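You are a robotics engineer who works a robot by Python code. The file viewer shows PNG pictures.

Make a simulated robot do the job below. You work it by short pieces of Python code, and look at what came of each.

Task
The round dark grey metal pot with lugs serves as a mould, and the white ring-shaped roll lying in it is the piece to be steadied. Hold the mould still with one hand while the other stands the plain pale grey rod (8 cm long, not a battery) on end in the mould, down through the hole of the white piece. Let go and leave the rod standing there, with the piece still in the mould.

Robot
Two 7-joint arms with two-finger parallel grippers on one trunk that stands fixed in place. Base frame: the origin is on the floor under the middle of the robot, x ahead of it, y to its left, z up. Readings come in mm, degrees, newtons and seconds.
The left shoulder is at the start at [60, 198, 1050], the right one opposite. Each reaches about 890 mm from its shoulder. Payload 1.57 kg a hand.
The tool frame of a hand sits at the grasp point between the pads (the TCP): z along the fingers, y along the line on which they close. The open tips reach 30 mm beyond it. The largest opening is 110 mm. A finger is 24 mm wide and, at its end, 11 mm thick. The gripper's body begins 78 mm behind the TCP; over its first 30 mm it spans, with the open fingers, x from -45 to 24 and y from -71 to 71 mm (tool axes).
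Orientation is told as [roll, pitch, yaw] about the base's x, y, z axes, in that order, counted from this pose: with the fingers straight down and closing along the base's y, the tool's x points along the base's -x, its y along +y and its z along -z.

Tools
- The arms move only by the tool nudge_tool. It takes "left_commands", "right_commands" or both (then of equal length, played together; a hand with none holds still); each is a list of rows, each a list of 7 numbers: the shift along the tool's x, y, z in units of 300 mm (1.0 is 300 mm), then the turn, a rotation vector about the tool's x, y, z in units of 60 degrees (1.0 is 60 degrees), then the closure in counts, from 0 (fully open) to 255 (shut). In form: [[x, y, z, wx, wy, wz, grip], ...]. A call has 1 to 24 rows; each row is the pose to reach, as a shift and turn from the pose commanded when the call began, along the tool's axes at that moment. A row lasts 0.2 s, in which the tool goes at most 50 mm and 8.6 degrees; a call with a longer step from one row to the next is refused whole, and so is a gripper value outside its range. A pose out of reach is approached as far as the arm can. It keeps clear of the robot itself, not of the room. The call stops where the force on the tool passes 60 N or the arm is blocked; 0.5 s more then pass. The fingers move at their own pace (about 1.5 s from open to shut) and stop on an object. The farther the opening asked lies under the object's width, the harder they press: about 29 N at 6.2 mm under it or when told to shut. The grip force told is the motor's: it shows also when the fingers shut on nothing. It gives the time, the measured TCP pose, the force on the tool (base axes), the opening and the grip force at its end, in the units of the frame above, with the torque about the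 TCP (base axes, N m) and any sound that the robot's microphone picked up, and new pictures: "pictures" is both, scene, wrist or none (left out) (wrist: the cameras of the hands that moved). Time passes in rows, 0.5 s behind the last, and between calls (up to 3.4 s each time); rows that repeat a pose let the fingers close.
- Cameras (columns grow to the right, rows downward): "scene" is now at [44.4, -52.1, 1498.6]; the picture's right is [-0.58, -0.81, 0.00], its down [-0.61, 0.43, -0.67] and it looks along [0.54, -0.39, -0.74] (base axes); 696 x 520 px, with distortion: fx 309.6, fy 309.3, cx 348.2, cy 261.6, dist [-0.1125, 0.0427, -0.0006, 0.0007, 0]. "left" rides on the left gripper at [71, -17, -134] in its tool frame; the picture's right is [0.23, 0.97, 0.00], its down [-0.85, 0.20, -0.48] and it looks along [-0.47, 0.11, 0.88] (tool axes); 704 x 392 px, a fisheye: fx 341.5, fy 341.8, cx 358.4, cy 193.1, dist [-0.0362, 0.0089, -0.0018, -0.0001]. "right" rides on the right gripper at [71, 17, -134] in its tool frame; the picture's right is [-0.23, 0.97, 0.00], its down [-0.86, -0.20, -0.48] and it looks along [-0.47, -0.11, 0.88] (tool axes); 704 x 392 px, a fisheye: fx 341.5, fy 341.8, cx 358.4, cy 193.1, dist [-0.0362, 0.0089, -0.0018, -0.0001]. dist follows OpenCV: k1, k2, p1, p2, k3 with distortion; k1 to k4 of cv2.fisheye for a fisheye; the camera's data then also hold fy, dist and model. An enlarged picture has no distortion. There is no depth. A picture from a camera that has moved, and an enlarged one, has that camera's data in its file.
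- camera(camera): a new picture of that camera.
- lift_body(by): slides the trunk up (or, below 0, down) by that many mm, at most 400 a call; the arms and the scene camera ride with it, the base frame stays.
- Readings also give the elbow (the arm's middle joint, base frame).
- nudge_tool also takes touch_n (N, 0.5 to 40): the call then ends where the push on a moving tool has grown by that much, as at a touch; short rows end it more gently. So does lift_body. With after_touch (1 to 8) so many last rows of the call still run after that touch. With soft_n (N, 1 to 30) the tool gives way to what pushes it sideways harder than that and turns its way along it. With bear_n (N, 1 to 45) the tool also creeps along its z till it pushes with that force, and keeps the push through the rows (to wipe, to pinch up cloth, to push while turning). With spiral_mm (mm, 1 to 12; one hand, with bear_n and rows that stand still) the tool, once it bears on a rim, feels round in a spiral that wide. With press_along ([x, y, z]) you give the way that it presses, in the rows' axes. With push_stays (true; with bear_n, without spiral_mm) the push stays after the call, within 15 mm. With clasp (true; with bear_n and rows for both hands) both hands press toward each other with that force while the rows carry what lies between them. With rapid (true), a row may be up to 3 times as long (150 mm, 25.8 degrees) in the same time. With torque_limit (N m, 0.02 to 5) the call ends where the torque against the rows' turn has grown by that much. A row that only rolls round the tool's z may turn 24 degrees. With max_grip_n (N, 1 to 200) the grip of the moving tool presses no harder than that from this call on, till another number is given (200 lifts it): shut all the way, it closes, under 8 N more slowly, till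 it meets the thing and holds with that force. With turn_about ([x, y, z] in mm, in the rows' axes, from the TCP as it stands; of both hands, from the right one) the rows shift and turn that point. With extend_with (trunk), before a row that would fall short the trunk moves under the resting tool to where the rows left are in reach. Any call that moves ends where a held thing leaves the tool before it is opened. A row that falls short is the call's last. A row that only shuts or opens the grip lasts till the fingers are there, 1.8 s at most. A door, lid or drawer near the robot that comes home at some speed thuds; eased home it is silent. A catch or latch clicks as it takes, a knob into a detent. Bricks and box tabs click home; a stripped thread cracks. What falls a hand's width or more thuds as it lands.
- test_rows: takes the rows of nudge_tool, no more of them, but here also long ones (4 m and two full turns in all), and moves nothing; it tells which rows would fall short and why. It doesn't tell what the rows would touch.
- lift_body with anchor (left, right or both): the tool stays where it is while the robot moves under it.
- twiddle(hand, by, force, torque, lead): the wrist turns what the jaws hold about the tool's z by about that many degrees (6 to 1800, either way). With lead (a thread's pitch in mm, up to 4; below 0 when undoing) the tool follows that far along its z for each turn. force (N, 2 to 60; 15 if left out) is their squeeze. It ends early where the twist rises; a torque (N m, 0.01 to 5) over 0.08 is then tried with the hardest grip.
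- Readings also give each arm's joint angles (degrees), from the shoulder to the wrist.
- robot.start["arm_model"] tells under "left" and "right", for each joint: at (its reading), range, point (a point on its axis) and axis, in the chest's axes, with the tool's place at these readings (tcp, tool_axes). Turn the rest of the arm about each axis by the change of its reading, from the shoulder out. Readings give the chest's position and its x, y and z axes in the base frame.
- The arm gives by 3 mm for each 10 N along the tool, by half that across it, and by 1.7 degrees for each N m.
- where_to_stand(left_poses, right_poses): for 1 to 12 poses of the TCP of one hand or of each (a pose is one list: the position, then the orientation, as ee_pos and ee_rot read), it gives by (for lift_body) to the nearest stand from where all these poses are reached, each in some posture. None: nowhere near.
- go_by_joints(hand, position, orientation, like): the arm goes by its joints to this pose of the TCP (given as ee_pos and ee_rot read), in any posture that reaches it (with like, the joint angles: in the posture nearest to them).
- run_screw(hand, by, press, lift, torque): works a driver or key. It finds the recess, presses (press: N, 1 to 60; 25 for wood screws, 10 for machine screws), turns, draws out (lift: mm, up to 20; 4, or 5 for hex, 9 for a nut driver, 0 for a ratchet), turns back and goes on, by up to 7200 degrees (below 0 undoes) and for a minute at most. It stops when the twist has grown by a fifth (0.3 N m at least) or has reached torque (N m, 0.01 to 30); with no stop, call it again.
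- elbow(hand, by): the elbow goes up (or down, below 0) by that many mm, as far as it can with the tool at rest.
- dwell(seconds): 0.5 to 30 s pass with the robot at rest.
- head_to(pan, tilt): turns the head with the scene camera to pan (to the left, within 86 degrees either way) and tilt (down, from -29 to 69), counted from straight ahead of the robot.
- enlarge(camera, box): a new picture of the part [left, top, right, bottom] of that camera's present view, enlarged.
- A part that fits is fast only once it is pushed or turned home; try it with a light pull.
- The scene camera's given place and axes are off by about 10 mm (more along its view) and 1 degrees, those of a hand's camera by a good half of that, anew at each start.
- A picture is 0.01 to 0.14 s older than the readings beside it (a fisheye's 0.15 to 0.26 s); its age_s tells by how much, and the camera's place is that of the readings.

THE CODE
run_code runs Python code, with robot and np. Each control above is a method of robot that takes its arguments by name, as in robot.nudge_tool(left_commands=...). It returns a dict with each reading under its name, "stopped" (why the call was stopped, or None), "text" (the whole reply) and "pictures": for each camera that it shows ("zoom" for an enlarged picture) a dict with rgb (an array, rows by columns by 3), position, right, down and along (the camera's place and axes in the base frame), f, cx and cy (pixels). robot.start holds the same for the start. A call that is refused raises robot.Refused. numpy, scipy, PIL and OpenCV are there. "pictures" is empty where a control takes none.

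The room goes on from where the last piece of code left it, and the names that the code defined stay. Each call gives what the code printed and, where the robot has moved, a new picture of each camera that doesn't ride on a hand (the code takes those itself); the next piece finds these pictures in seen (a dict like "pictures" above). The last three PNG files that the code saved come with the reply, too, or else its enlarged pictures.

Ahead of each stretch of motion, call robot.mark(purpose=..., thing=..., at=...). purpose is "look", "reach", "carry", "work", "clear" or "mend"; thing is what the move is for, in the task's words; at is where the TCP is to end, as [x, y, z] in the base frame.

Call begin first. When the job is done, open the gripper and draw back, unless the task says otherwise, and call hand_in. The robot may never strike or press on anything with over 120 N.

Request:
begin()

```text
The code runs in /workdir/runs/start0.
time: 0.0
left_ee_pos: [448.6, 112.5, 994.5]
left_ee_rot: [0.0, 0.1, 0.1]
left_ft_force: [0.9, -0.3, 0.2]
left_wrist_torque: [-0.02, 0.0, -0.01]
left_grip_width: 109.9
left_grasp_force: 0.0
left_joint angles: [-19.5, 13.7, 1.1, 107.6, -20.7, 67.4, 30.1]
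left_elbow: [163.7, 263.3, 1336.0]
right_ee_pos: [433.0, -292.2, 1018.6]
right_ee_rot: [0.1, 0.1, 0.0]
right_ft_force: [0.2, -0.7, 0.2]
right_wrist_torque: [0.02, -0.03, 0.03]
right_grip_width: 109.7
right_grasp_force: 0.0
right_joint angles: [37.9, 1.6, 36.3, 107.8, -22.1, 71.6, 5.5]
right_elbow: [100.8, -311.2, 1336.2]
trunk travel left (down, up): [-498.0, 92.0]
chest position: [1.7, 0.5, 1048.3]
chest axes: [[1.0, -0.0002, -0.0013], [0.0002, 1.0, 0.0004], [0.0013, -0.0004, 1.0]]
head pan, tilt: [-35.4, 48.0]
at 0 s; pictures: scene
```

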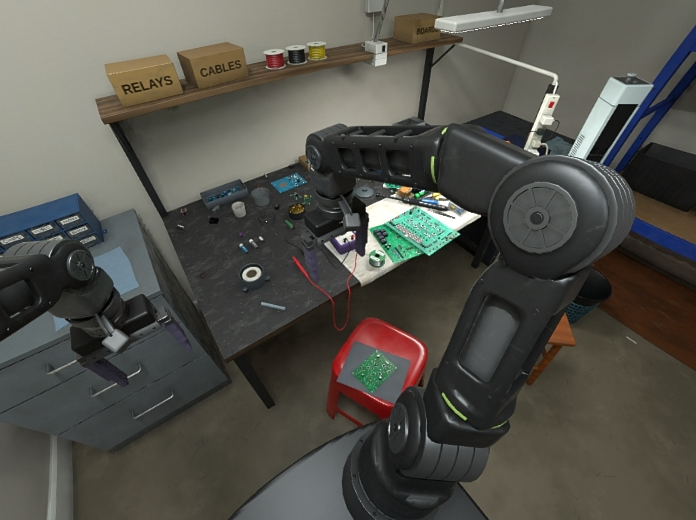

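```python
from PIL import Image
import json
print({k:v for k,v in robot.start.items() if k not in ('pictures','text')})
def save(p,name,scale=1):
    im=Image.fromarray(np.array(p['rgb'],dtype=np.uint8))
    if scale!=1: im=im.resize((int(im.width*scale),int(im.height*scale)),Image.LANCZOS)
    im.save(name)
def meta(p): return {k:v for k,v in p.items() if k!='rgb'}
s0=robot.start['pictures']['scene']; print(meta(s0))
z=robot.enlarge(camera='scene',box=[215,225,325,325]); z1=z['pictures']['zoom']; print(meta(z1), z1['rgb'].shape); save(z1,'z1.png')
l=robot.camera(camera='left')['pictures']['left']; save(l,'l.png');print(meta(l))
r=robot.camera(camera='right')['pictures']['right']; save(r,'r.png');print(meta(r))
```

```text
{'stopped': None, 'time': 0.0, 'left_ee_pos': [448.6, 112.5, 994.5], 'left_ee_rot': [0.0, 0.1, 0.1], 'left_ft_force': [0.9, -0.3, 0.2], 'left_wrist_torque': [-0.02, 0.0, -0.01], 'left_grip_width': 109.9, 'left_grasp_force': 0.0, 'left_joint angles': [-19.5, 13.7, 1.1, 107.6, -20.7, 67.4, 30.1], 'left_elbow': [163.7, 263.3, 1336.0], 'right_ee_pos': [433.0, -292.2, 1018.6], 'right_ee_rot': [0.1, 0.1, 0.0], 'right_ft_force': [0.2, -0.7, 0.2], 'right_wrist_torque': [0.02, -0.03, 0.03], 'right_grip_width': 109.7, 'right_grasp_force': 0.0, 'right_joint angles': [37.9, 1.6, 36.3, 107.8, -22.1, 71.6, 5.5], 'right_elbow': [100.8, -311.2, 1336.2], 'trunk travel left (down, up)': [-498.0, 92.0], 'chest position': [1.7, 0.5, 1048.3], 'chest axes': [[1.0, -0.0002, -0.0013], [0.0002, 1.0, 0.0004], [0.0013, -0.0004, 1.0]], 'head pan, tilt': [-35.4, 48.0], 'arm_model': {'left': {'at': [-19.47, 13.7, 1.15, 107.64, -20.65, 67.36, 30.07], 'range': [[-129.0, 129.0], [-84.0, 118.0], [-147.0, 147.0], [2.0, 147.0], [-164.0, 164.0], [-81.0, 81.0], [-172.0, 172.0]], 'point':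 [[58.8, 143.8, -150.3], [58.6, 198.8, 0.2], [79.2, 222.8, 87.1], [159.8, 264.2, 286.0], [263.1, 219.1, 276.1], [445.2, 113.6, 188.7], [445.3, 113.6, 118.7]], 'axis': [[-0.0012, 0.3433, 0.9393], [0.3338, 0.8855, -0.3232], [-0.2221, -0.2594, -0.9399], [0.3521, 0.8776, -0.3253], [-0.7992, 0.4628, 0.3835], [0.5012, 0.8653, 0.0004], [-0.0016, 0.0004, 1.0]], 'slides': [False, False, False, False, False, False, False], 'tcp': [445.5, 113.5, -54.3], 'tool_axes': [[-1.0, 0.0002, -0.0016], [0.0002, 1.0, -0.0004], [0.0016, -0.0004, -1.0]]}, 'right': {'at': [37.93, 1.64, 36.3, 107.78, -22.14, 71.61, 5.55], 'range': [[-129.0, 129.0], [-84.0, 118.0], [-147.0, 147.0], [2.0, 147.0], [-164.0, 164.0], [-81.0, 81.0], [-172.0, 172.0]], 'point': [[58.8, -143.1, -150.2], [58.6, -198.0, 0.4], [60.6, -231.2, 86.6], [101.3, -309.2, 286.7], [214.3, -311.9, 284.8], [429.6, -291.0, 213.4], [429.8, -291.0, 143.4]], 'axis': [[0.0012, 0.3425, -0.9395], [0.6143, 0.7411, 0.271], [0.0214, -0.359, 0.9331], [0.0282, 0.9332, 0.3583], [0.9451, 0.0919, -0.3135], [-0.0966, 0.9953, 0.0005], [0.0021, 0.0007, -1.0]], 'slides': [False, False, False, False, False, False, False], 'tcp': [430.2, -290.8, -29.6], 'tool_axes': [[-1.0, 0.0001, -0.0021], [0.0001, 1.0, 0.0007], [0.0021, 0.0007, -1.0]]}}}
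{'position': array([  44.4,  -52.1, 1498.6]), 'right': array([-5.800e-01, -8.146e-01,  4.000e-04]), 'down': array([-0.6059,  0.431 , -0.6687]), 'along': array([ 0.5446, -0.3881, -0.7435]), 'f': 309.6, 'cx': 348.2, 'cy': 261.6, 'fy': 309.3, 'dist': array([-0.1125,  0.0427, -0.0006,  0.0007,  0.    ]), 'model': 'radial', 'age_s': 0.045}
{'position': array([  44.4,  -52.1, 1498.6]), 'right': array([-5.800e-01, -8.146e-01,  4.000e-04]), 'down': array([-0.6059,  0.431 , -0.6687]), 'along': array([ 0.5446, -0.3881, -0.7435]), 'f': 1561.4, 'cx': 751.4, 'cy': 188.6, 'age_s': 0.045} (517, 696, 3)
{'position': array([ 377.2,   95.7, 1127.8]), 'right': array([-0.2271,  0.9738, -0.0019]), 'down': array([0.8553, 0.2004, 0.4778]), 'along': array([ 0.4656,  0.1068, -0.8785]), 'f': 341.5, 'cx': 358.4, 'cy': 193.1, 'fy': 341.8, 'dist': array([-0.0362,  0.0089, -0.0018, -0.0001]), 'model': 'fisheye', 'age_s': 0.177}
{'position': array([ 360.4, -276.4, 1152.9]), 'right': array([0.2267, 0.974 , 0.0014]), 'down': array([ 0.8555, -0.1998,  0.4777]), 'along': array([ 0.4655, -0.1071, -0.8785]), 'f': 341.5, 'cx': 358.4, 'cy': 193.1, 'fy': 341.8, 'dist': array([-0.0362,  0.0089, -0.0018, -0.0001]), 'model': 'fisheye', 'age_s': 0.184}
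at 0 s; pictures: z1.png, l.png, r.png
```

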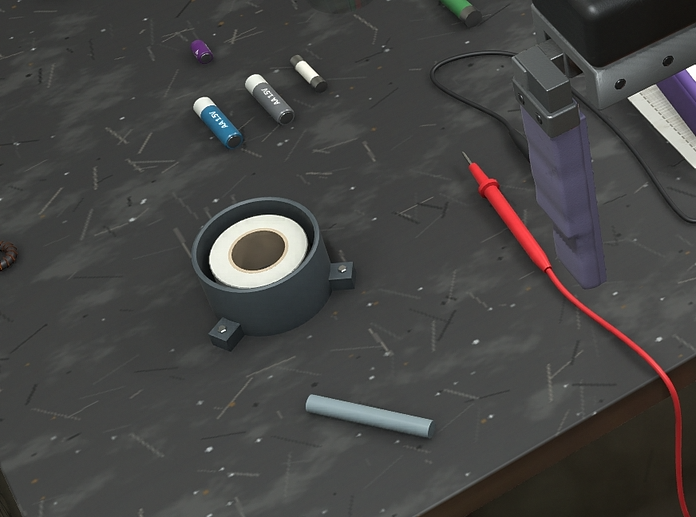

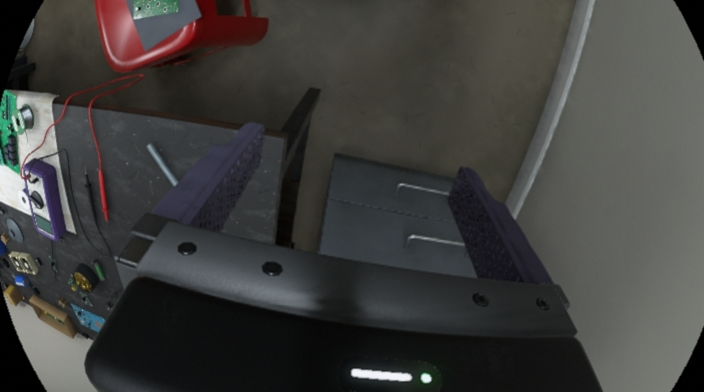

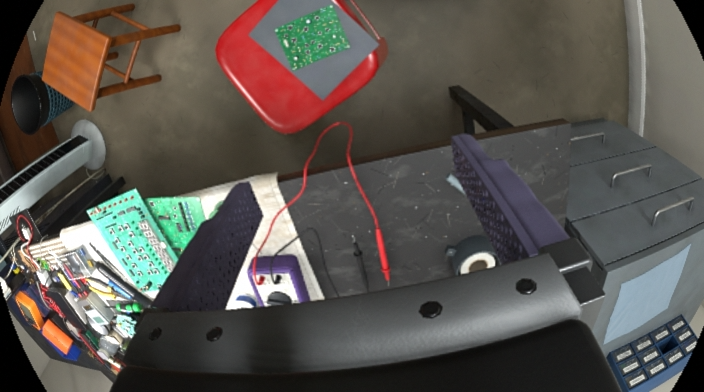

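```python
import cv2
def ray(p,u,v):
    if p.get('model')=='fisheye':
        K=np.array([[p['f'],0,p['cx']],[0,p['fy'],p['cy']],[0,0,1.]])
        xy=cv2.fisheye.undistortPoints(np.array([[[u,v]]],float),K,np.array(p['dist'],float))[0,0]
    elif p.get('model')=='radial':
        K=np.array([[p['f'],0,p['cx']],[0,p['fy'],p['cy']],[0,0,1.]])
        xy=cv2.undistortPointsIter(np.array([[[u,v]]],float),K,np.array(p['dist'],float),None,None,(3,100,1e-9))[0,0]
    else:
        xy=[(u-p['cx'])/p['f'],(v-p['cy'])/p['f']]
    d=np.array(p['right'])*xy[0]+np.array(p['down'])*xy[1]+np.array(p['along'])
    return np.array(p['position'],float),d/np.linalg.norm(d)
def proj(p,P):
    P=np.atleast_2d(np.array(P,float))-np.array(p['position'])
    c=np.stack([P@np.array(p['right']),P@np.array(p['down']),P@np.array(p['along'])],1)
    if p.get('model')=='fisheye':
        K=np.array([[p['f'],0,p['cx']],[0,p['fy'],p['cy']],[0,0,1.]])
        return cv2.fisheye.projectPoints(c[None],np.zeros(3),np.zeros(3),K,np.array(p['dist'],float))[0][0]
    if p.get('model')=='radial':
        K=np.array([[p['f'],0,p['cx']],[0,p['fy'],p['cy']],[0,0,1.]])
        return cv2.projectPoints(c,np.zeros(3),np.zeros(3),K,np.array(p['dist'],float))[0][:,0]
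    return np.stack([p['cx']+p['f']*c[:,0]/c[:,2],p['cy']+p['f']*c[:,1]/c[:,2]],1)
def tri(*rs):
    A=np.zeros((3,3));b=np.zeros(3)
    for o,d in rs:
        M=np.eye(3)-np.outer(d,d);A+=M;b+=M@o
    P=np.linalg.solve(A,b)
    return P,[round(float(np.linalg.norm(np.cross(P-o,d))),1) for o,d in rs]
def onz(p,u,v,z):
    o,d=ray(p,u,v); return o+d*(z-o[2])/d[2]
np.set_printoptions(precision=2,suppress=True)
zl=robot.enlarge(camera='left',box=[90,100,230,230])['pictures']['zoom'];save(zl,'zl.png')
zr=robot.enlarge(camera='right',box=[400,160,540,290])['pictures']['zoom'];save(zr,'zr.png')
z2=robot.enlarge(camera='scene',box=[230,255,295,318])['pictures']['zoom'];save(z2,'z2.png')
print(meta(zl),meta(zr),meta(z2))
```

```text
{'position': array([ 377.2,   95.7, 1127.8]), 'right': array([-0.23,  0.97, -0.  ]), 'down': array([0.86, 0.2 , 0.48]), 'along': array([ 0.47,  0.11, -0.88]), 'f': 1036.6, 'cx': 1116.5, 'cy': 471.1, 'age_s': 0.177} {'position': array([ 360.4, -276.4, 1152.9]), 'right': array([0.23, 0.97, 0.  ]), 'down': array([ 0.86, -0.2 ,  0.48]), 'along': array([ 0.47, -0.11, -0.88]), 'f': 1424.7, 'cx': -175.2, 'cy': 195.3, 'age_s': 0.184} {'position': array([  44.4,  -52.1, 1498.6]), 'right': array([-0.58, -0.81,  0.  ]), 'down': array([-0.61,  0.43, -0.67]), 'along': array([ 0.54, -0.39, -0.74]), 'f': 2488.4, 'cx': 1047.5, 'cy': 54.0, 'age_s': 0.045}
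at 0 s; pictures: zl.png, zr.png, z2.png
```

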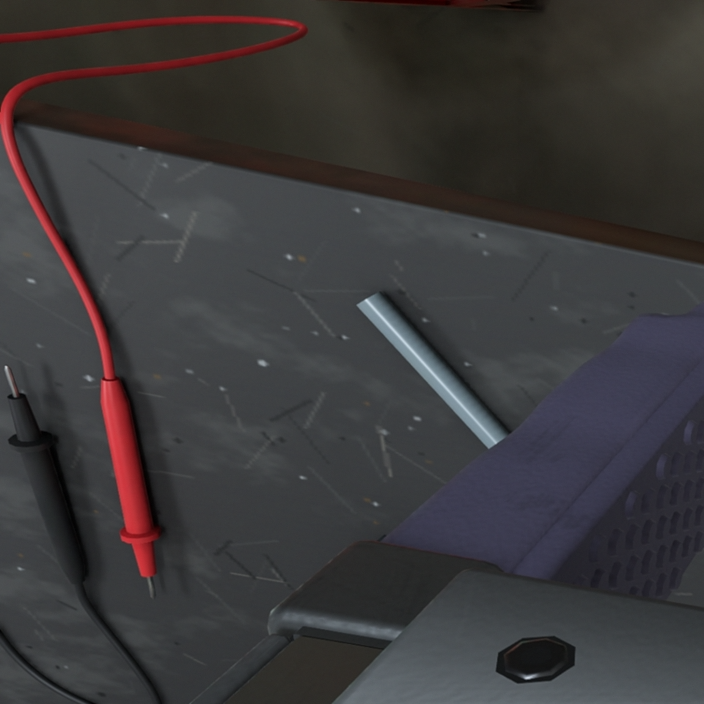

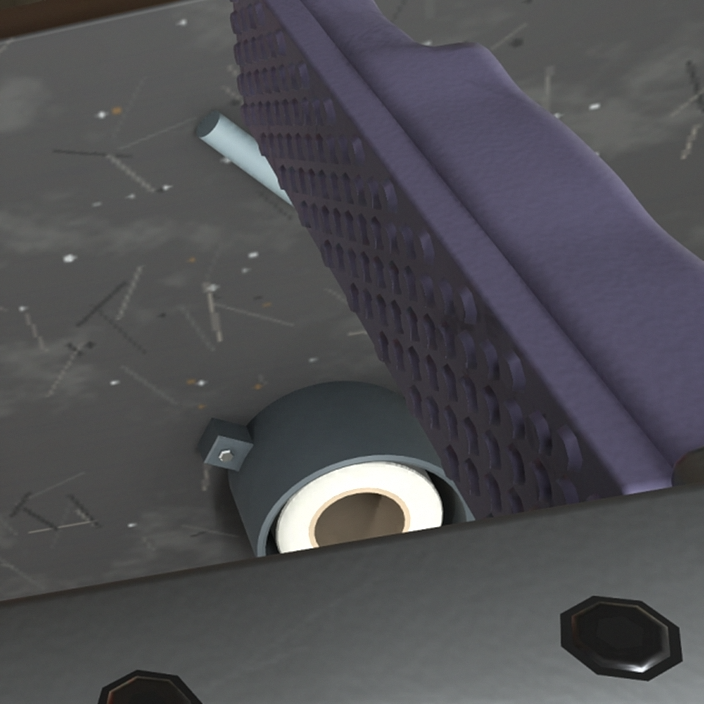

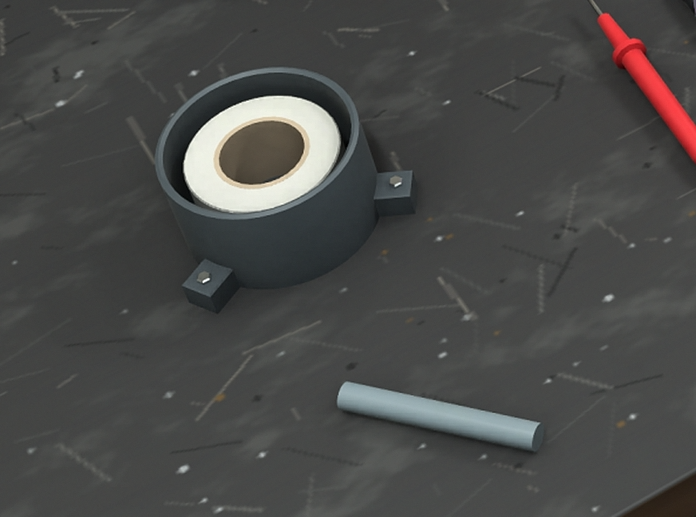

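```python
pts={'rodend':[(538,437),(370,298),(208,125)],'w':[(632,416),(290,257),(101,114)],'o':[(621,424),(302,259),(116,111)],'b':[(608,298),(262,363),(68,258)],'bolt':[(396,181),None,(226,456)],'hole':[(261,152),None,(360,521)],
's3':[(443,355),(418,388),(253,255)],'s4':[(550,379),(344,337),(166,187)]}
for k,v in pts.items():
    rs=[ray(p,*q) for p,q in zip((z2,zl,zr),v) if q]
    print(k,tri(*rs), tri(*rs[-2:]))
```

```text
rodend (array([ 601.97, -196.16,  685.5 ]), [10.0, 1.4, 9.4]) (array([ 603.75, -192.26,  691.1 ]), [4.1, 4.1])
w (array([ 593.1 , -232.4 ,  678.88]), [9.3, 0.9, 8.7]) (array([ 594.5 , -228.33,  684.9 ]), [3.5, 3.5])
o (array([ 592.59, -227.02,  679.25]), [9.7, 0.9, 9.0]) (array([ 594.11, -222.95,  685.46]), [3.7, 3.7])
b (array([ 650.01, -252.78,  679.03]), [9.8, 1.2, 9.3]) (array([ 651.55, -248.91,  684.59]), [4.1, 4.1])
bolt (array([ 721.17, -206.08,  722.43]), [9.6, 9.6]) (array([ 721.17, -206.08,  722.43]), [9.6, 9.6])
hole (array([ 742.79, -164.67,  747.09]), [8.3, 8.3]) (array([ 742.79, -164.67,  747.09]), [8.3, 8.3])
s3 (array([ 654.22, -183.87,  684.92]), [6.7, 9.8, 14.2]) (array([ 655.25, -180.83,  687.59]), [11.7, 11.7])
s4 (array([ 626.75, -213.29,  680.73]), [10.2, 1.7, 9.4]) (array([ 628.43, -209.13,  686.16]), [4.1, 4.1])
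at 0 s; pictures: none, as the robot has not moved
```

```python
za=robot.enlarge(camera='scene',box=[285,185,385,290])['pictures']['zoom'];save(za,'za.png')
zb=robot.enlarge(camera='scene',box=[50,270,200,400])['pictures']['zoom'];save(zb,'zb.png')
zc=robot.enlarge(camera='scene',box=[90,170,330,400])['pictures']['zoom'];save(zc,'zc.png')
```

```text
at 0 s; pictures: za.png, zb.png, zc.png
```

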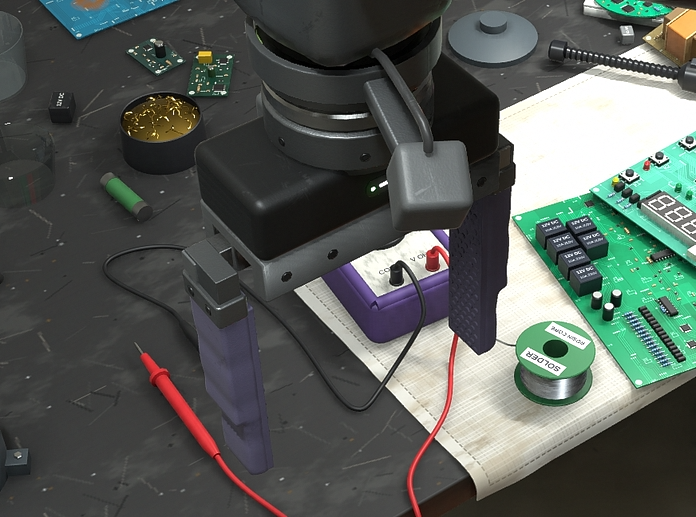

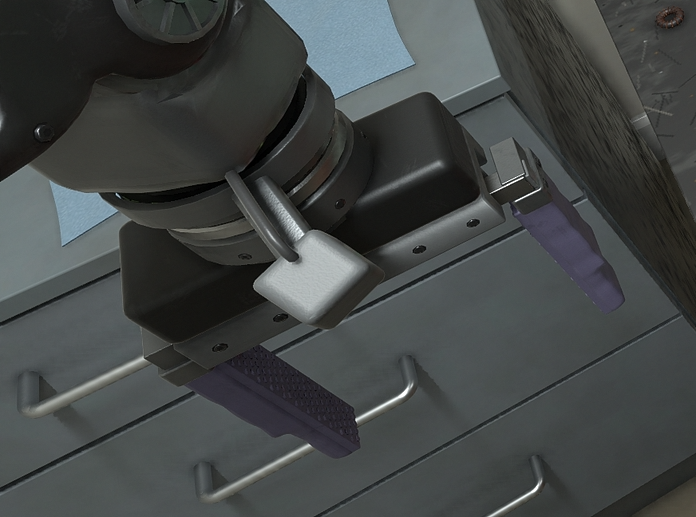

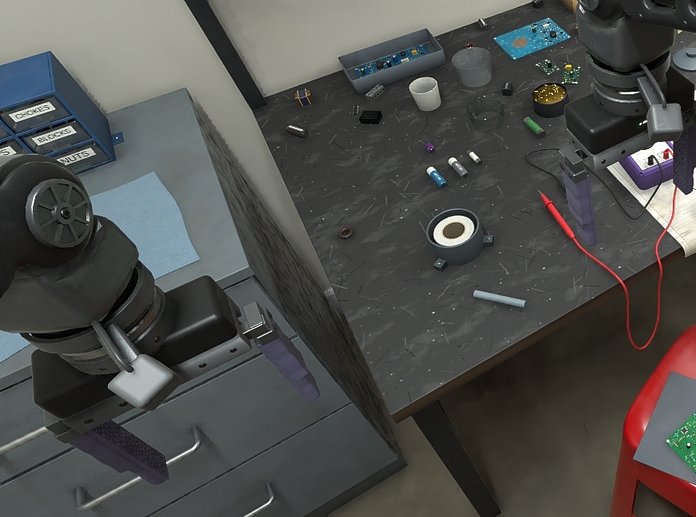

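```python
from scipy.spatial.transform import Rotation as Rot
from PIL import ImageDraw
R0=np.diag([-1.,1,-1])
def Rof(rpy): return Rot.from_euler('xyz',rpy,degrees=True).as_matrix()@R0
def rpyof(R): return Rot.from_matrix(R@R0).as_euler('xyz',degrees=True)
st=robot.start
c=onz(zc,405,466,0);print('cab bottom',c, onz(l,335,153,0))
o,d=ray(zc,250,268); print('cab top',tri((o,d),(c,np.array([0,0,1.]))), tri((o,d),ray(r,566,222)))
print('bench corner',onz(zc,391,414,685),onz(l,287,134,685),onz(r,571,123,685))
def overlay(p,segs,name,scale=1):
    im=Image.fromarray(np.array(p['rgb'],dtype=np.uint8))
    if scale!=1: im=im.resize((im.width*scale,im.height*scale),Image.LANCZOS)
    dr=ImageDraw.Draw(im)
    for s in segs:
        uv=(proj(p,s)+0.5)*scale-0.5
        dr.line([tuple(x) for x in uv],fill=(255,255,0),width=1)
    im.save(name)
def fingers(pos,R,w):
    segs=[]
    for sg in (1,-1):
        y=sg*w/2
        segs.append(np.array([[12,y,-55],[12,y,30],[-12,y,30],[-12,y,-55]])@R.T+pos)
        segs.append(np.array([[12,y,30],[12,y+sg*11,30],[-12,y+sg*11,30],[-12,y,30]])@R.T+pos)
    return segs
FR=fingers(np.array(st['right_ee_pos']),Rof(st['right_ee_rot']),110)
FL=fingers(np.array(st['left_ee_pos']),Rof(st['left_ee_rot']),110)
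overlay(za,FR,'o1.png');overlay(zb,FL,'o2.png');overlay(r,FR,'o3.png',2)
```

```text
cab bottom [822.95 102.59   0.  ] [835.93 114.93   0.  ]
cab top (array([823.05, 102.07, 758.6 ]), [0.5, 0.5]) (array([850.04,  99.28, 660.76]), [54.4, 54.4])
bench corner [542.72  22.16 685.  ] [543.82  32.18 685.  ] [560.05  37.56 685.  ]
at 0 s; pictures: o1.png, o2.png, o3.png
```

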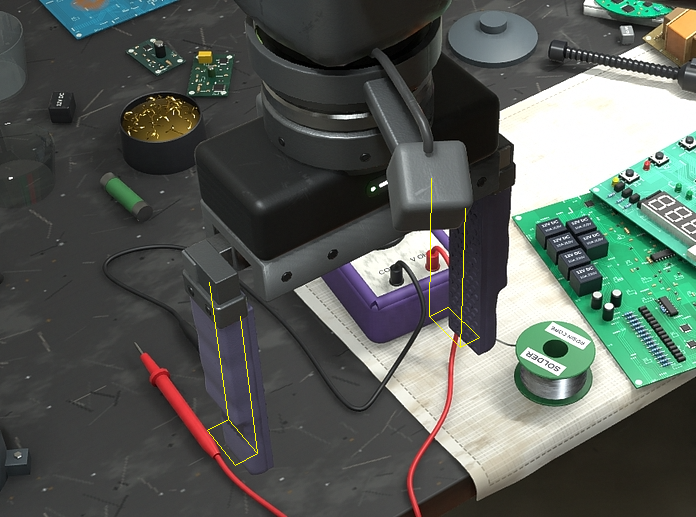

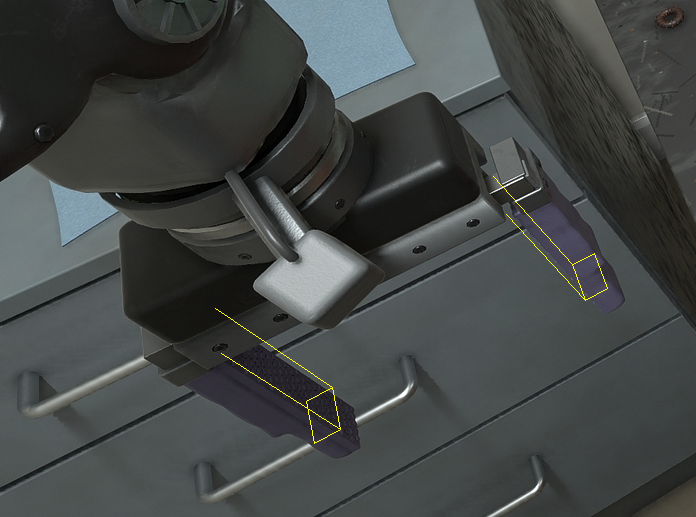

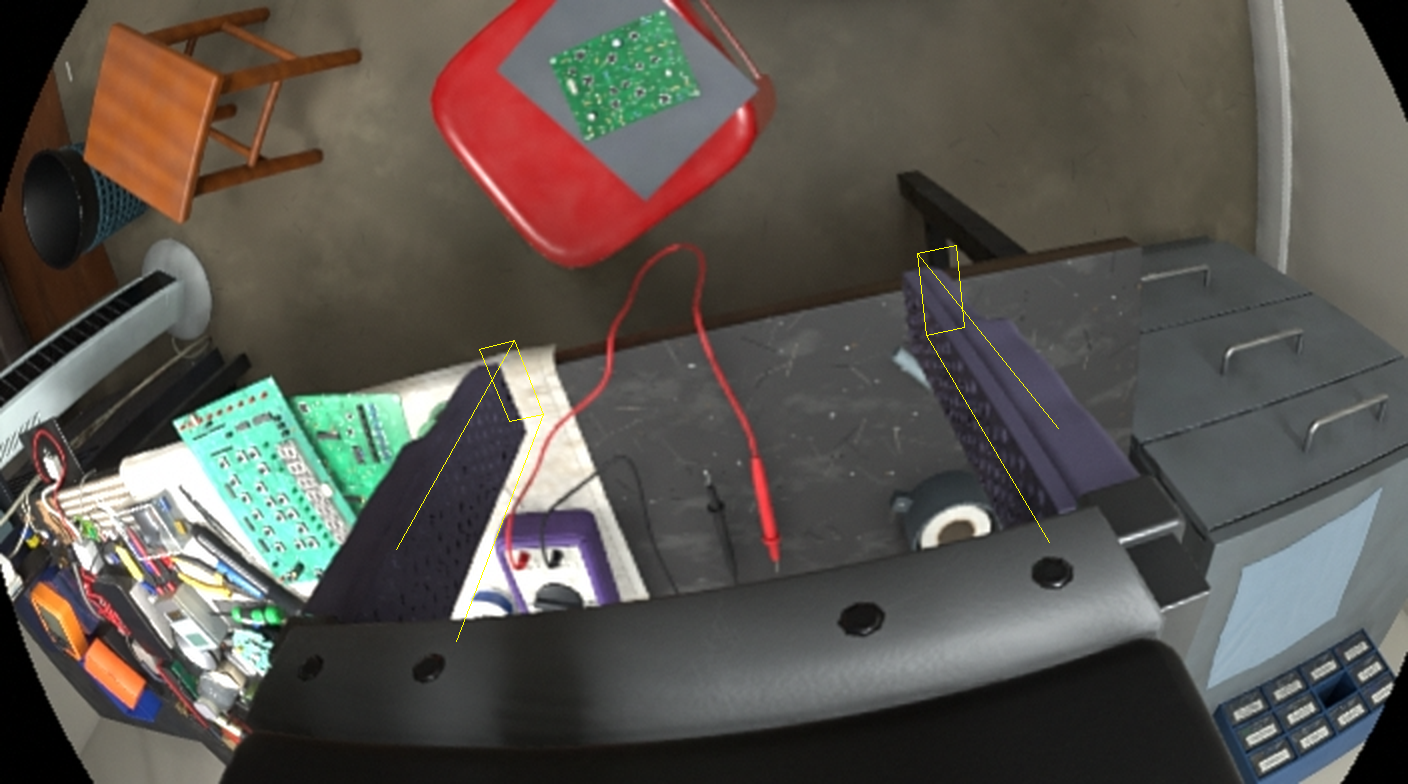

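```python
def en(c,box): return robot.enlarge(camera=c,box=box)['pictures']['zoom']
f1=en('right',[210,165,280,235]);f2=en('right',[430,118,500,188]);f3=en('left',[215,105,285,175]);f4=en('left',[430,150,500,220])
def cat(ps,name):
    a=np.concatenate([np.array(p['rgb'],dtype=np.uint8) for p in ps],1)
    a=(255*(a/255.)**0.7).astype(np.uint8)
    Image.fromarray(a).save(name)
cat([f1,f2],'f12.png');cat([f3,f4],'f34.png')
f5=en('scene',[298,250,333,290]);f6=en('scene',[342,222,377,262])
cat([f5,f6],'f56.png')
print(f1['rgb'].shape,f5['rgb'].shape)
```

```text
(704, 704, 3) (517, 696, 3)
at 0 s; pictures: f12.png, f34.png, f56.png
```

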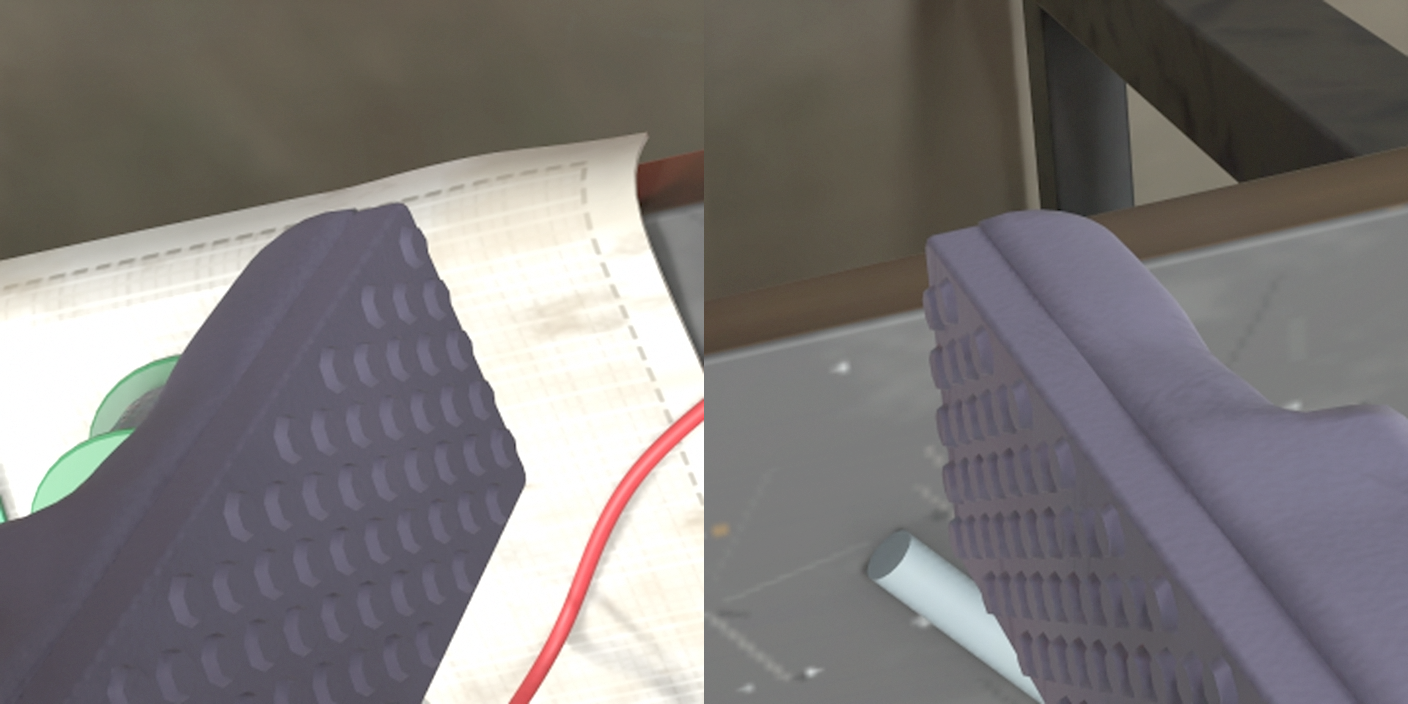

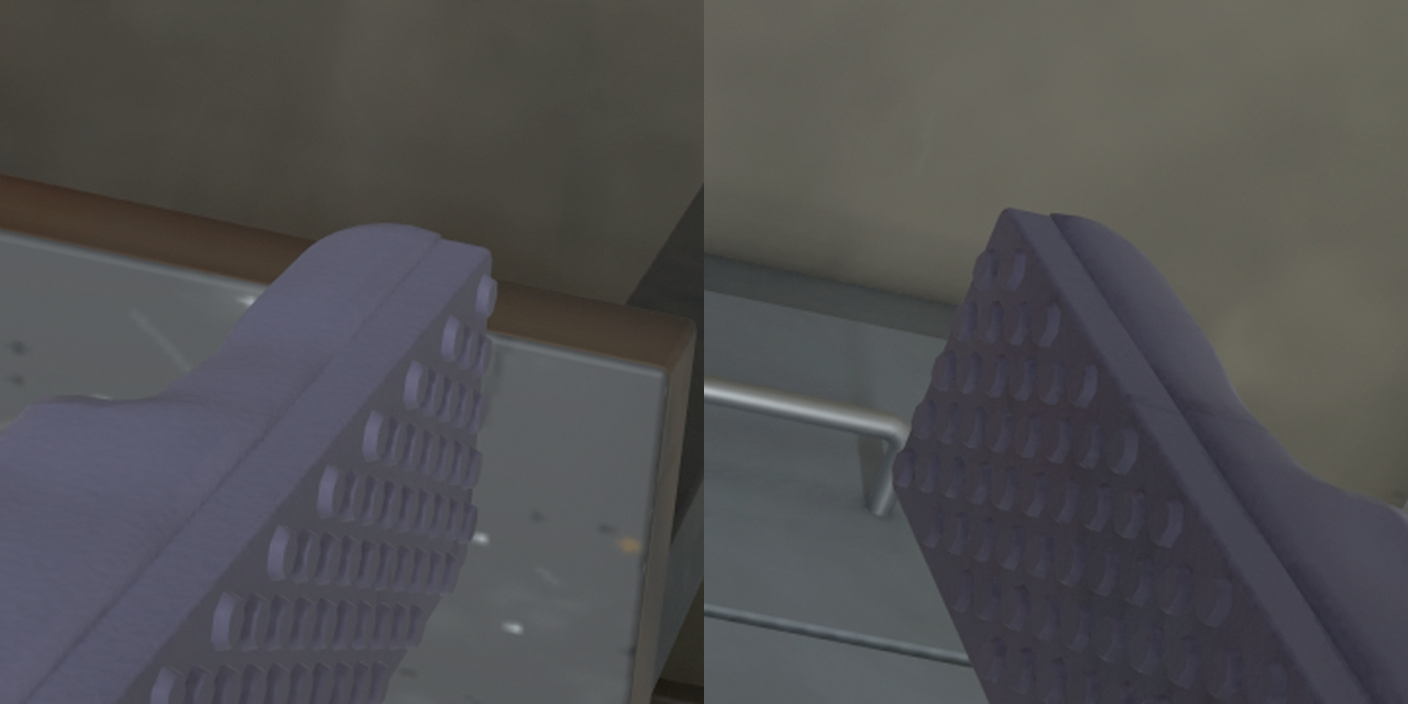

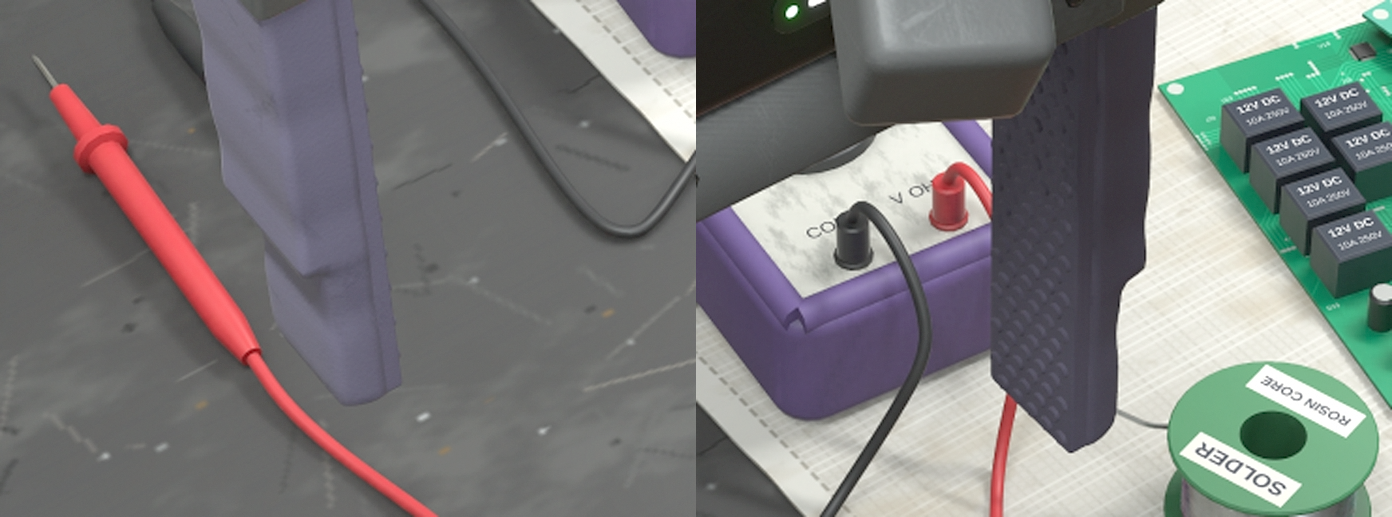

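```python
from scipy.optimize import least_squares
def corr(p,c):
    B=np.stack([p['right'],p['down'],p['along']],1).astype(float)
    U,_,Vt=np.linalg.svd(B);B=U@Vt
    q=dict(p);B2=B@Rot.from_rotvec(np.radians(c[3:])).as_matrix()
    q['position']=np.array(p['position'])+B@c[:3];q['right'],q['down'],q['along']=B2.T
    return q
def pose(res,h): return np.array(res[h+'_ee_pos'],float),Rof(res[h+'_ee_rot'])
PL0,PR0=pose(st,'left'),pose(st,'right')
# tool observations: (cam, pic, pose, key, uv)
TO=[('right',f1,PR0,('tip',1,-1),(405,204)),('right',f1,PR0,('tip',-1,-1),(526,482)),('right',f2,PR0,('tip',1,1),(223,238)),
('left',f3,PL0,('tip',1,-1),(490,251)),('left',f4,PL0,('tip',1,1),(302,208)),('left',f4,PL0,('tip',-1,1),(190,487)),
('scene',f5,PR0,('tip',1,1),(402,384)),('scene',f6,PR0,('tip',1,-1),(374,453)),('scene',f6,PR0,('tip',-1,-1),(295,378)),
('scene',zb,PL0,('tip',1,1),(361,447)),('scene',zb,PL0,('tip',-1,1),(354,407)),('scene',zb,PL0,('tip',1,-1),(607,313)),
('right',r,PR0,('so',0,-1),(155.2,333.2)),('right',r,PR0,('si',0,-1),(214.2,333.2)),('right',r,PR0,('si',0,1),(430.7,309.2)),('right',zr,PR0,('so',0,1),(620,637)),
('left',zl,PL0,('so',0,-1),(535,659)),('left',l,PL0,('si',0,-1),(272,268)),('left',l,PL0,('si',0,1),(480,299)),('left',l,PL0,('so',0,1),(543,303)),
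('scene',za,PR0,('so',0,1),(287,276)),('scene',za,PR0,('si',0,1),(333,254)),('scene',za,PR0,('so',0,-1),(482,182)),
('scene',zb,PL0,('so',0,1),(220,348)),('scene',zb,PL0,('si',0,1),(280,317)),('scene',zb,PL0,('si',0,-1),(419,249)),('scene',zb,PL0,('so',0,-1),(473,223))]
# world points: name -> (onbench, [(cam,pic,uv)])
W={}
for k,v in pts.items():
    if k=='s3': continue
    W[k]=(k in('w','o','b','s4'),[(c,p,q) for c,p,q in zip(('scene','left','right'),(z2,zl,zr),v) if q])
W['ptip']=(False,[('scene',f5,(35,57)),('left',zl,(153,597)),('right',r,(388,286))])
W['corner']=(True,[('scene',zc,(391,414)),('left',f3,(665,372)),('right',r,(570,123.5))])
def BA(verbose=True):
    names=list(W)
    x0=[0]*18+[685, 12,55.5,30, 15,33,56,-70]
    for k in names: x0+=list(tri(*[ray(p,*q) for c,p,q in W[k][1]])[0])
    ci={'scene':0,'left':6,'right':12}
    def prep(p,uv):
        B=np.stack([p['right'],p['down'],p['along']],1).astype(float);U,_,Vt=np.linalg.svd(B);Bo=U@Vt
        o,d=ray(p,*uv); return o,Bo,np.linalg.solve(B,d)
    obs=[(ci[c],)+prep(p,uv) for c,p,ps,key,uv in TO]+[(ci[c],)+prep(p,q) for k in names for c,p,q in W[k][1]]
    cidx=np.array([o[0]//6 for o in obs]);O=np.array([o[1] for o in obs]);Bs=np.array([o[2] for o in obs]);D=np.array([o[3] for o in obs])
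    pidx=np.array([i for i,k in enumerate(names) for _ in W[k][1]]);onb=np.array([W[k][0] for k in names])
    def f(x,raw=False):
        C=x[:18].reshape(3,6);Rs=Rot.from_rotvec(np.radians(C[:,3:])).as_matrix()
        o=O+np.einsum('nij,nj->ni',Bs,C[cidx,:3]);d=np.einsum('nij,njk,nk->ni',Bs,Rs[cidx],D)
        P=[]
        for c,p,ps,key,uv in TO:
            if key[0]=='tip': t=[key[1]*x[19],key[2]*x[20],x[21]]
            else: t=[x[22],key[2]*(x[23] if key[0]=='si' else x[24]),x[25]]
            P.append(ps[0]+ps[1]@t)
        X=x[26:].reshape(-1,3);P=np.vstack([P,X[pidx]])
        e=np.cross(P-o,d);dist=np.linalg.norm(P-o,axis=1)
        if raw: return np.linalg.norm(e,axis=1)
        e=e/(0.25+0.0008*dist)[:,None]
        pri=x[:18]/np.array([7,7,12,.7,.7,.7]+[4,4,6,.4,.4,.4]*2)
        return np.concatenate([e.ravel(),pri,(X[onb,2]-x[18])/0.2,[(x[19]-12)/0.7,(x[20]-55.5)/0.7,(x[21]-30)/0.7]])
    s=least_squares(f,np.array(x0,float),loss='soft_l1',f_scale=2)
    x=s.x;cov=np.linalg.inv(s.jac.T@s.jac);sd=np.sqrt(np.diag(cov))
    CAL={c:x[i:i+6] for c,i in ci.items()}
    X=dict(zip(names,x[26:].reshape(-1,3)))
    if verbose:
        print(CAL);print('bench',x[18],sd[18],'tool',x[19:26]);e=f(x,True);print('res',e[:len(TO)],'world rms',np.sqrt(np.mean(e[len(TO):]**2)),e[len(TO):].max())
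        for i,k in enumerate(names):
            if not k.startswith('_'):print(k,X[k],sd[26+3*i:29+3*i])
    return CAL,x[18],X
CAL,ZB,X=BA()
Z2=corr(z2,CAL['scene'])
a=onz(Z2,538,437,ZB+6);b=onz(Z2,343,395,ZB+6);print(a,b,np.linalg.norm(a-b))
```

```text
{'scene': array([-2.38, -3.54,  0.76,  0.1 , -0.46,  0.6 ]), 'left': array([ 0.41,  1.41, -9.72, -0.2 , -0.35,  0.38]), 'right': array([ 5.98, -4.71, -1.89,  0.3 , -0.44,  0.12])}
bench 700.0102019078056 2.7992918680829675 tool [ 11.77  56.    30.09  23.1   25.09  45.8  -87.51]
res [0.24 0.14 0.17 0.13 0.16 0.2  0.19 0.26 0.57 0.16 0.54 0.44 0.21 0.23
 0.09 0.17 0.2  0.06 0.21 0.14 0.27 0.15 0.15 0.35 0.41 0.06 0.2 ] world rms 0.525218683277972 1.4270259047502003
rodend [ 593.32 -191.49  705.16] [2.01 0.89 2.92]
w [ 583.68 -226.38  700.01] [1.95 0.96 2.8 ]
o [ 583.49 -221.25  700.02] [1.95 0.95 2.8 ]
b [ 638.96 -246.51  700.01] [2.23 1.06 2.81]
bolt [ 732.31 -201.47  713.86] [4.41 1.14 5.19]
hole [ 754.82 -159.37  738.02] [4.18 1.15 4.57]
s4 [ 617.53 -208.23  700.03] [2.1  0.96 2.8 ]
ptip [ 785.84 -318.82  705.66] [3.64 1.72 4.  ]
corner [548.39  28.15 699.98] [1.76 0.8  2.8 ]
[ 592.4  -191.65  706.01] [ 653.73 -139.85  706.01] 80.27734474426258
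at 0 s; pictures: none, as the robot has not moved
```

```python
zp=en('scene',[236,260,273,296]);save(zp,'zp.png',2)
zq=en('scene',[257,295,290,316]);save(zq,'zq.png',1)
```

```text
at 0 s; pictures: zp.png, zq.png
```

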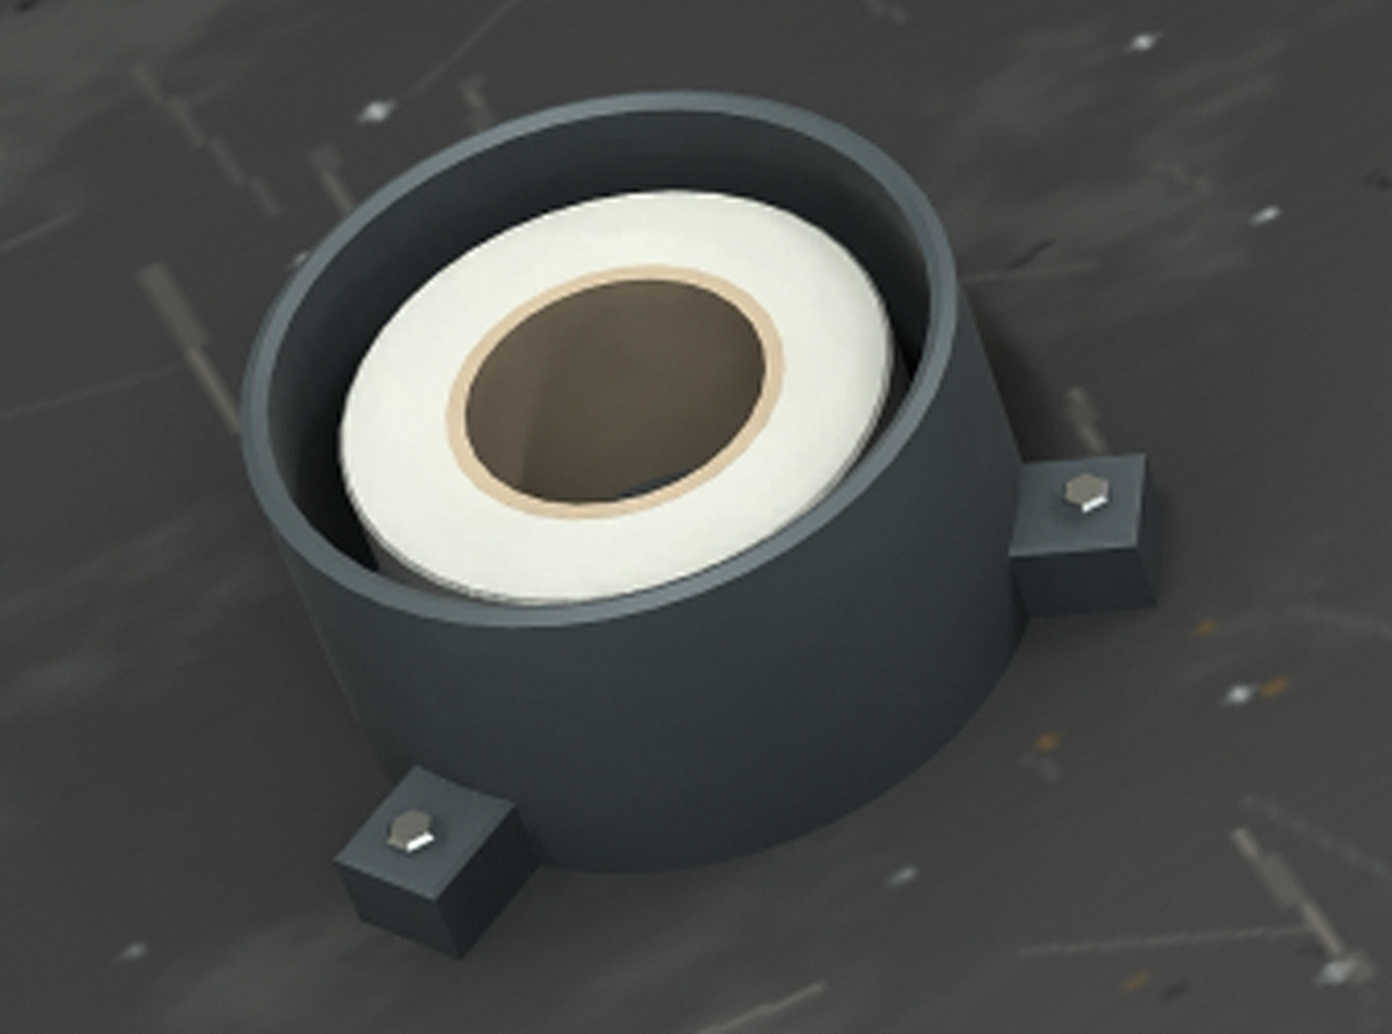

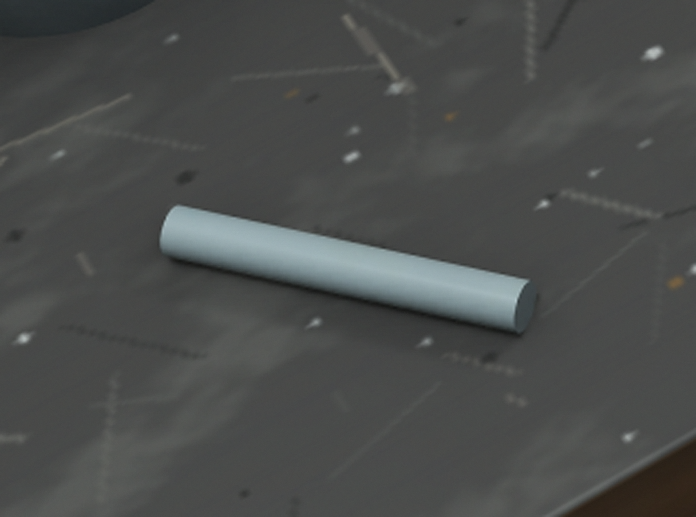

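```python
rim=np.array([(241,420),(262,335),(330,232),(450,145),(680,91),(850,126),(935,210),(959,300),(925,420),(810,533),(660,606),(520,627),(380,604),(275,520)])/2
foot=np.array([(545,865),(640,872),(760,850),(880,795),(980,705),(1024,630)])/2
hole=np.array([(466,415),(500,343),(570,294),(650,279),(735,305),(766,365),(735,437),(660,487),(580,503),(495,474)])/2
def fitpot():
    P=corr(zp,CAL['scene'])
    def f(x):
        return [np.linalg.norm(onz(P,*q,ZB+x[3])[:2]-x[:2])-x[2] for q in rim]+[np.linalg.norm(onz(P,*q,ZB)[:2]-x[:2])-x[2] for q in foot]
    s=least_squares(f,[750,-160,42,45]);print('pot',s.x,np.abs(s.fun).max())
    for h in (36,38,40,42):
        s2=least_squares(lambda x:[np.linalg.norm(onz(P,*q,ZB+h)[:2]-x[:2])-x[2] for q in hole],[750,-160,17]);print(h,s2.x)
    for top,bot in (((435,898),(460,958)),((1135,545),(1156,604))):
        b=onz(P,bot[0]/2,bot[1]/2,ZB);t=tri(ray(P,top[0]/2,top[1]/2),(b,np.array([0,0,1.])))[0];print('lug',b,t,np.linalg.norm(b[:2]-s.x[:2]))
    for q in ((410,828),(1085,488)):
        b=onz(P,q[0]/2,q[1]/2,ZB+15)[:2]-s.x[:2];print('bolt',np.linalg.norm(b),np.degrees(np.arctan2(b[1],b[0])))
    print('floor edge',[ (z,onz(P,655/2,481/2,ZB+z)[:2]-s.x[:2]) for z in (2,4,6)])
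    Q=corr(zq,CAL['scene'])
    a=onz(Q,526,306,ZB+5.5);b=onz(Q,172,230,ZB+5.5);print(a,b,np.linalg.norm(a-b),np.degrees(np.arctan2(*(b-a)[1::-1])))
    o,d1=ray(Q,355,242);o,d2=ray(Q,344,293);print('dia',np.linalg.norm(d1-d2)*np.linalg.norm((a+b)/2-o))
    return s.x,a,b
POT,RA,RB=fitpot()
AM=st['arm_model'];CH=np.array(st['chest position']);CA=np.array(st['chest axes']).T
def fk(h,q,dz=0):
    m=AM[h];R=np.eye(3);t=np.zeros(3);P=[]
    for i in range(7):
        p=np.array(m['point'][i]);a=np.array(m['axis'][i]);a=a/np.linalg.norm(a)
        P.append(R@p+t)
        Ri=Rot.from_rotvec(a*np.radians(q[i]-m['at'][i])).as_matrix()
        t=t+R@(p-Ri@p);R=R@Ri
    tcp=R@np.array(m['tcp'])+t;A=R@np.array(m['tool_axes']).T
    off=CH+[0,0,dz]
    return CA@tcp+off,CA@A,np.array(P)@CA.T+off
def ik(h,p,R,q0,dz=0,w=0.02):
    rg=np.array(AM[h]['range']);q0=np.clip(q0,rg[:,0]+2.1,rg[:,1]-2.1)
    def f(q):
        t,A,_=fk(h,q,dz);return np.concatenate([t-p,300*Rot.from_matrix(A@R.T).as_rotvec(),w*(q-q0)])
    s=least_squares(f,q0,bounds=(rg[:,0]+2,rg[:,1]-2));return s.x,np.linalg.norm(s.fun[:6])
def Rtool(heading,tilt,flip=False):
    # tilt from straight down toward heading; flip: camera on the upper/far side
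    R=Rot.from_euler('z',heading,degrees=True).as_matrix()@Rot.from_euler('y',-tilt,degrees=True).as_matrix()@R0
    return R@np.diag([-1.,-1,1]) if flip else R
print(fk('right',AM['right']['at'])[:2],Rtool(0,45))
```

```text
pot [ 756.21 -159.92   39.79   44.94] 0.41270583023249685
36 [ 758.25 -160.17   16.68]
38 [ 756.39 -159.89   16.63]
40 [ 754.53 -159.61   16.59]
42 [ 752.67 -159.33   16.55]
lug [ 723.56 -116.5   700.01] [ 723.55 -116.57  711.3 ] 54.32081401151584
lug [ 723.52 -203.11  700.01] [ 723.54 -203.    711.12] 54.16317438036378
bolt 48.82952097771338 120.70856471319837
bolt 48.14293124799322 -120.95055240742089
floor edge [(2, array([17.69, -2.98])), (4, array([15.87, -2.7 ])), (6, array([14.05, -2.42]))]
[ 592.48 -191.74  705.51] [ 653.71 -139.95  705.51] 80.19886153304756 40.225846665994446
dia 10.767855456804474
(array([ 431.8 , -290.37, 1018.02]), array([[-1.,  0.,  0.],
       [ 0.,  1.,  0.],
       [-0.,  0., -1.]])) [[-0.71  0.    0.71]
 [ 0.    1.    0.  ]
 [-0.71  0.   -0.71]]
at 0 s; pictures: none, as the robot has not moved
```

```python
from scipy.spatial.transform import Slerp
from scipy.spatial import cKDTree
def boxpts(x0,x1,y0,y1,z0,z1,s=6):
    g=np.stack(np.meshgrid(*[np.linspace(a,b,max(2,int(abs(b-a)/s)+1)) for a,b in((x0,x1),(y0,y1),(z0,z1))]),-1).reshape(-1,3);return g
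def handpts(h,w):
    cy=17 if h=='right' else -17
    P=[boxpts(-45,24,-71,71,-108,-78),boxpts(-45,30,-66,66,-140,-108),boxpts(-45,45,-45,45,-280,-140,10),boxpts(52,92,cy-18,cy+18,-165,-125)]
    for s in(1,-1):P+= [boxpts(-12,12,s*w/2,s*(w/2+11),0,30,4),boxpts(-12,12,s*w/2,s*(w/2+18),-78,0,4)]
    return np.vstack(P)
def world(P,ps): return P@ps[1].T+ps[0]
def gap(A,B): return cKDTree(A).query(B)[0].min()
TILT=30
def pickpose(RA,RB,ZB,clear=1.3,s=12):
    d=(RB-RA);d[2]=0;d/=np.linalg.norm(d);R=Rtool(np.degrees(np.arctan2(d[1],d[0])),TILT)
    c=(RA+RB)/2-(40-s+2)*d;c[2]=ZB+clear
    return c-R@np.array([12,0,30.]),R
def potpose(hd,tl,back=0):
    R=Rtool(hd,tl);return np.array([POT[0],POT[1],ZB+29])-R[:,2]*(14+back),R
PK=pickpose(RA,RB,ZB)
top_t=PK[1].T@(RA-PK[0]);bot_t=PK[1].T@(RB-PK[0]);print(PK[0],top_t,bot_t)
def placepose(hd,h):
    R=Rtool(hd,90-TILT,True);return np.array([POT[0],POT[1],ZB+3+h])-R@bot_t,R
for dz in(0,-100):
    q,e=ik('right',*PK,AM['right']['at'],dz);print(dz,'pick',q,e)
    for hd in(30,40,50):
        q0=q.copy();q0[6]+=170
        q2,e=ik('right',*placepose(hd,0),q0,dz);print(' place',hd,q2,round(e,2))
    for hd,tl in((-50,60),(-55,60),(-60,60),(-60,55),(-65,60)):
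        ps=potpose(hd,tl);q2,e=ik('left',*ps,AM['left']['at'],dz);L=world(handpts('left',80),ps)
        print(' left',hd,tl,q2,round(e,2),'gaps',[round(gap(L,world(handpts('right',40),placepose(h,0)))) for h in(30,40,50)])
```

```text
[ 596.67 -188.19  733.29] [18.65 -0.   21.31] [-50.81  -0.    61.41]
0 pick [ 34.21  49.48  26.56 102.04 -51.44  15.44 -16.16] 0.009266144559372573
 place 30 [ 41.97  65.99  39.17  86.46 -51.08  -4.78 156.9 ] 0.01
 place 40 [ 52.01  79.47  59.62  77.48 -45.42  16.91 128.09] 0.02
 place 50 [ 49.66  84.18  64.4   65.01 -35.2   33.4  108.71] 0.02
 left -50 60 [-15.48  87.93  -8.59  49.44 -83.51 -23.16  54.27] 0.06 gaps [4, 5, 5]
 left -55 60 [-17.28  91.31 -17.76  43.   -87.72 -31.52  64.55] 0.07 gaps [5, 5, 8]
 left -60 60 [-17.11  96.46 -26.75  33.2  -89.33 -39.58  72.95] 0.09 gaps [5, 5, 9]
 left -60 55 [-19.56  97.54 -34.19  29.99 -93.1  -40.46  84.18] 0.12 gaps [1, 2, 6]
 left -65 60 [-12.96 106.02 -43.13  13.44 -85.43 -47.33  85.2 ] 3.04 gaps [5, 8, 9]
-100 pick [ 38.38  38.24  37.24 105.05 -42.52  25.77 -20.14] 0.0065862836117122694
 place 30 [ 41.17  52.95  42.64  92.06 -38.75   0.73 153.58] 0.0
 place 40 [ 50.    64.8   59.06  83.37 -37.58  18.43 133.92] 0.01
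 place 50 [ 48.82  71.04  63.98  71.62 -30.44  34.37 116.72] 0.01
 left -50 60 [  5.63  80.23  39.89  60.89 -44.69   8.94 -24.82] 0.03 gaps [4, 5, 5]
 left -55 60 [  8.13  84.14  46.83  55.92 -35.73  16.46 -43.15] 0.03 gaps [5, 5, 8]
 left -60 60 [-21.73  79.49 -22.05  49.42 -96.25 -38.55  74.86] 0.06 gaps [5, 5, 9]
 left -60 55 [  2.49  84.15  41.75  45.72 -22.72  27.95 -53.84] 0.03 gaps [1, 2, 6]
 left -65 60 [  4.68  88.68  47.26  40.31 -15.46  32.9  -69.5 ] 0.04 gaps [5, 8, 9]
at 0 s; pictures: none, as the robot has not moved
```

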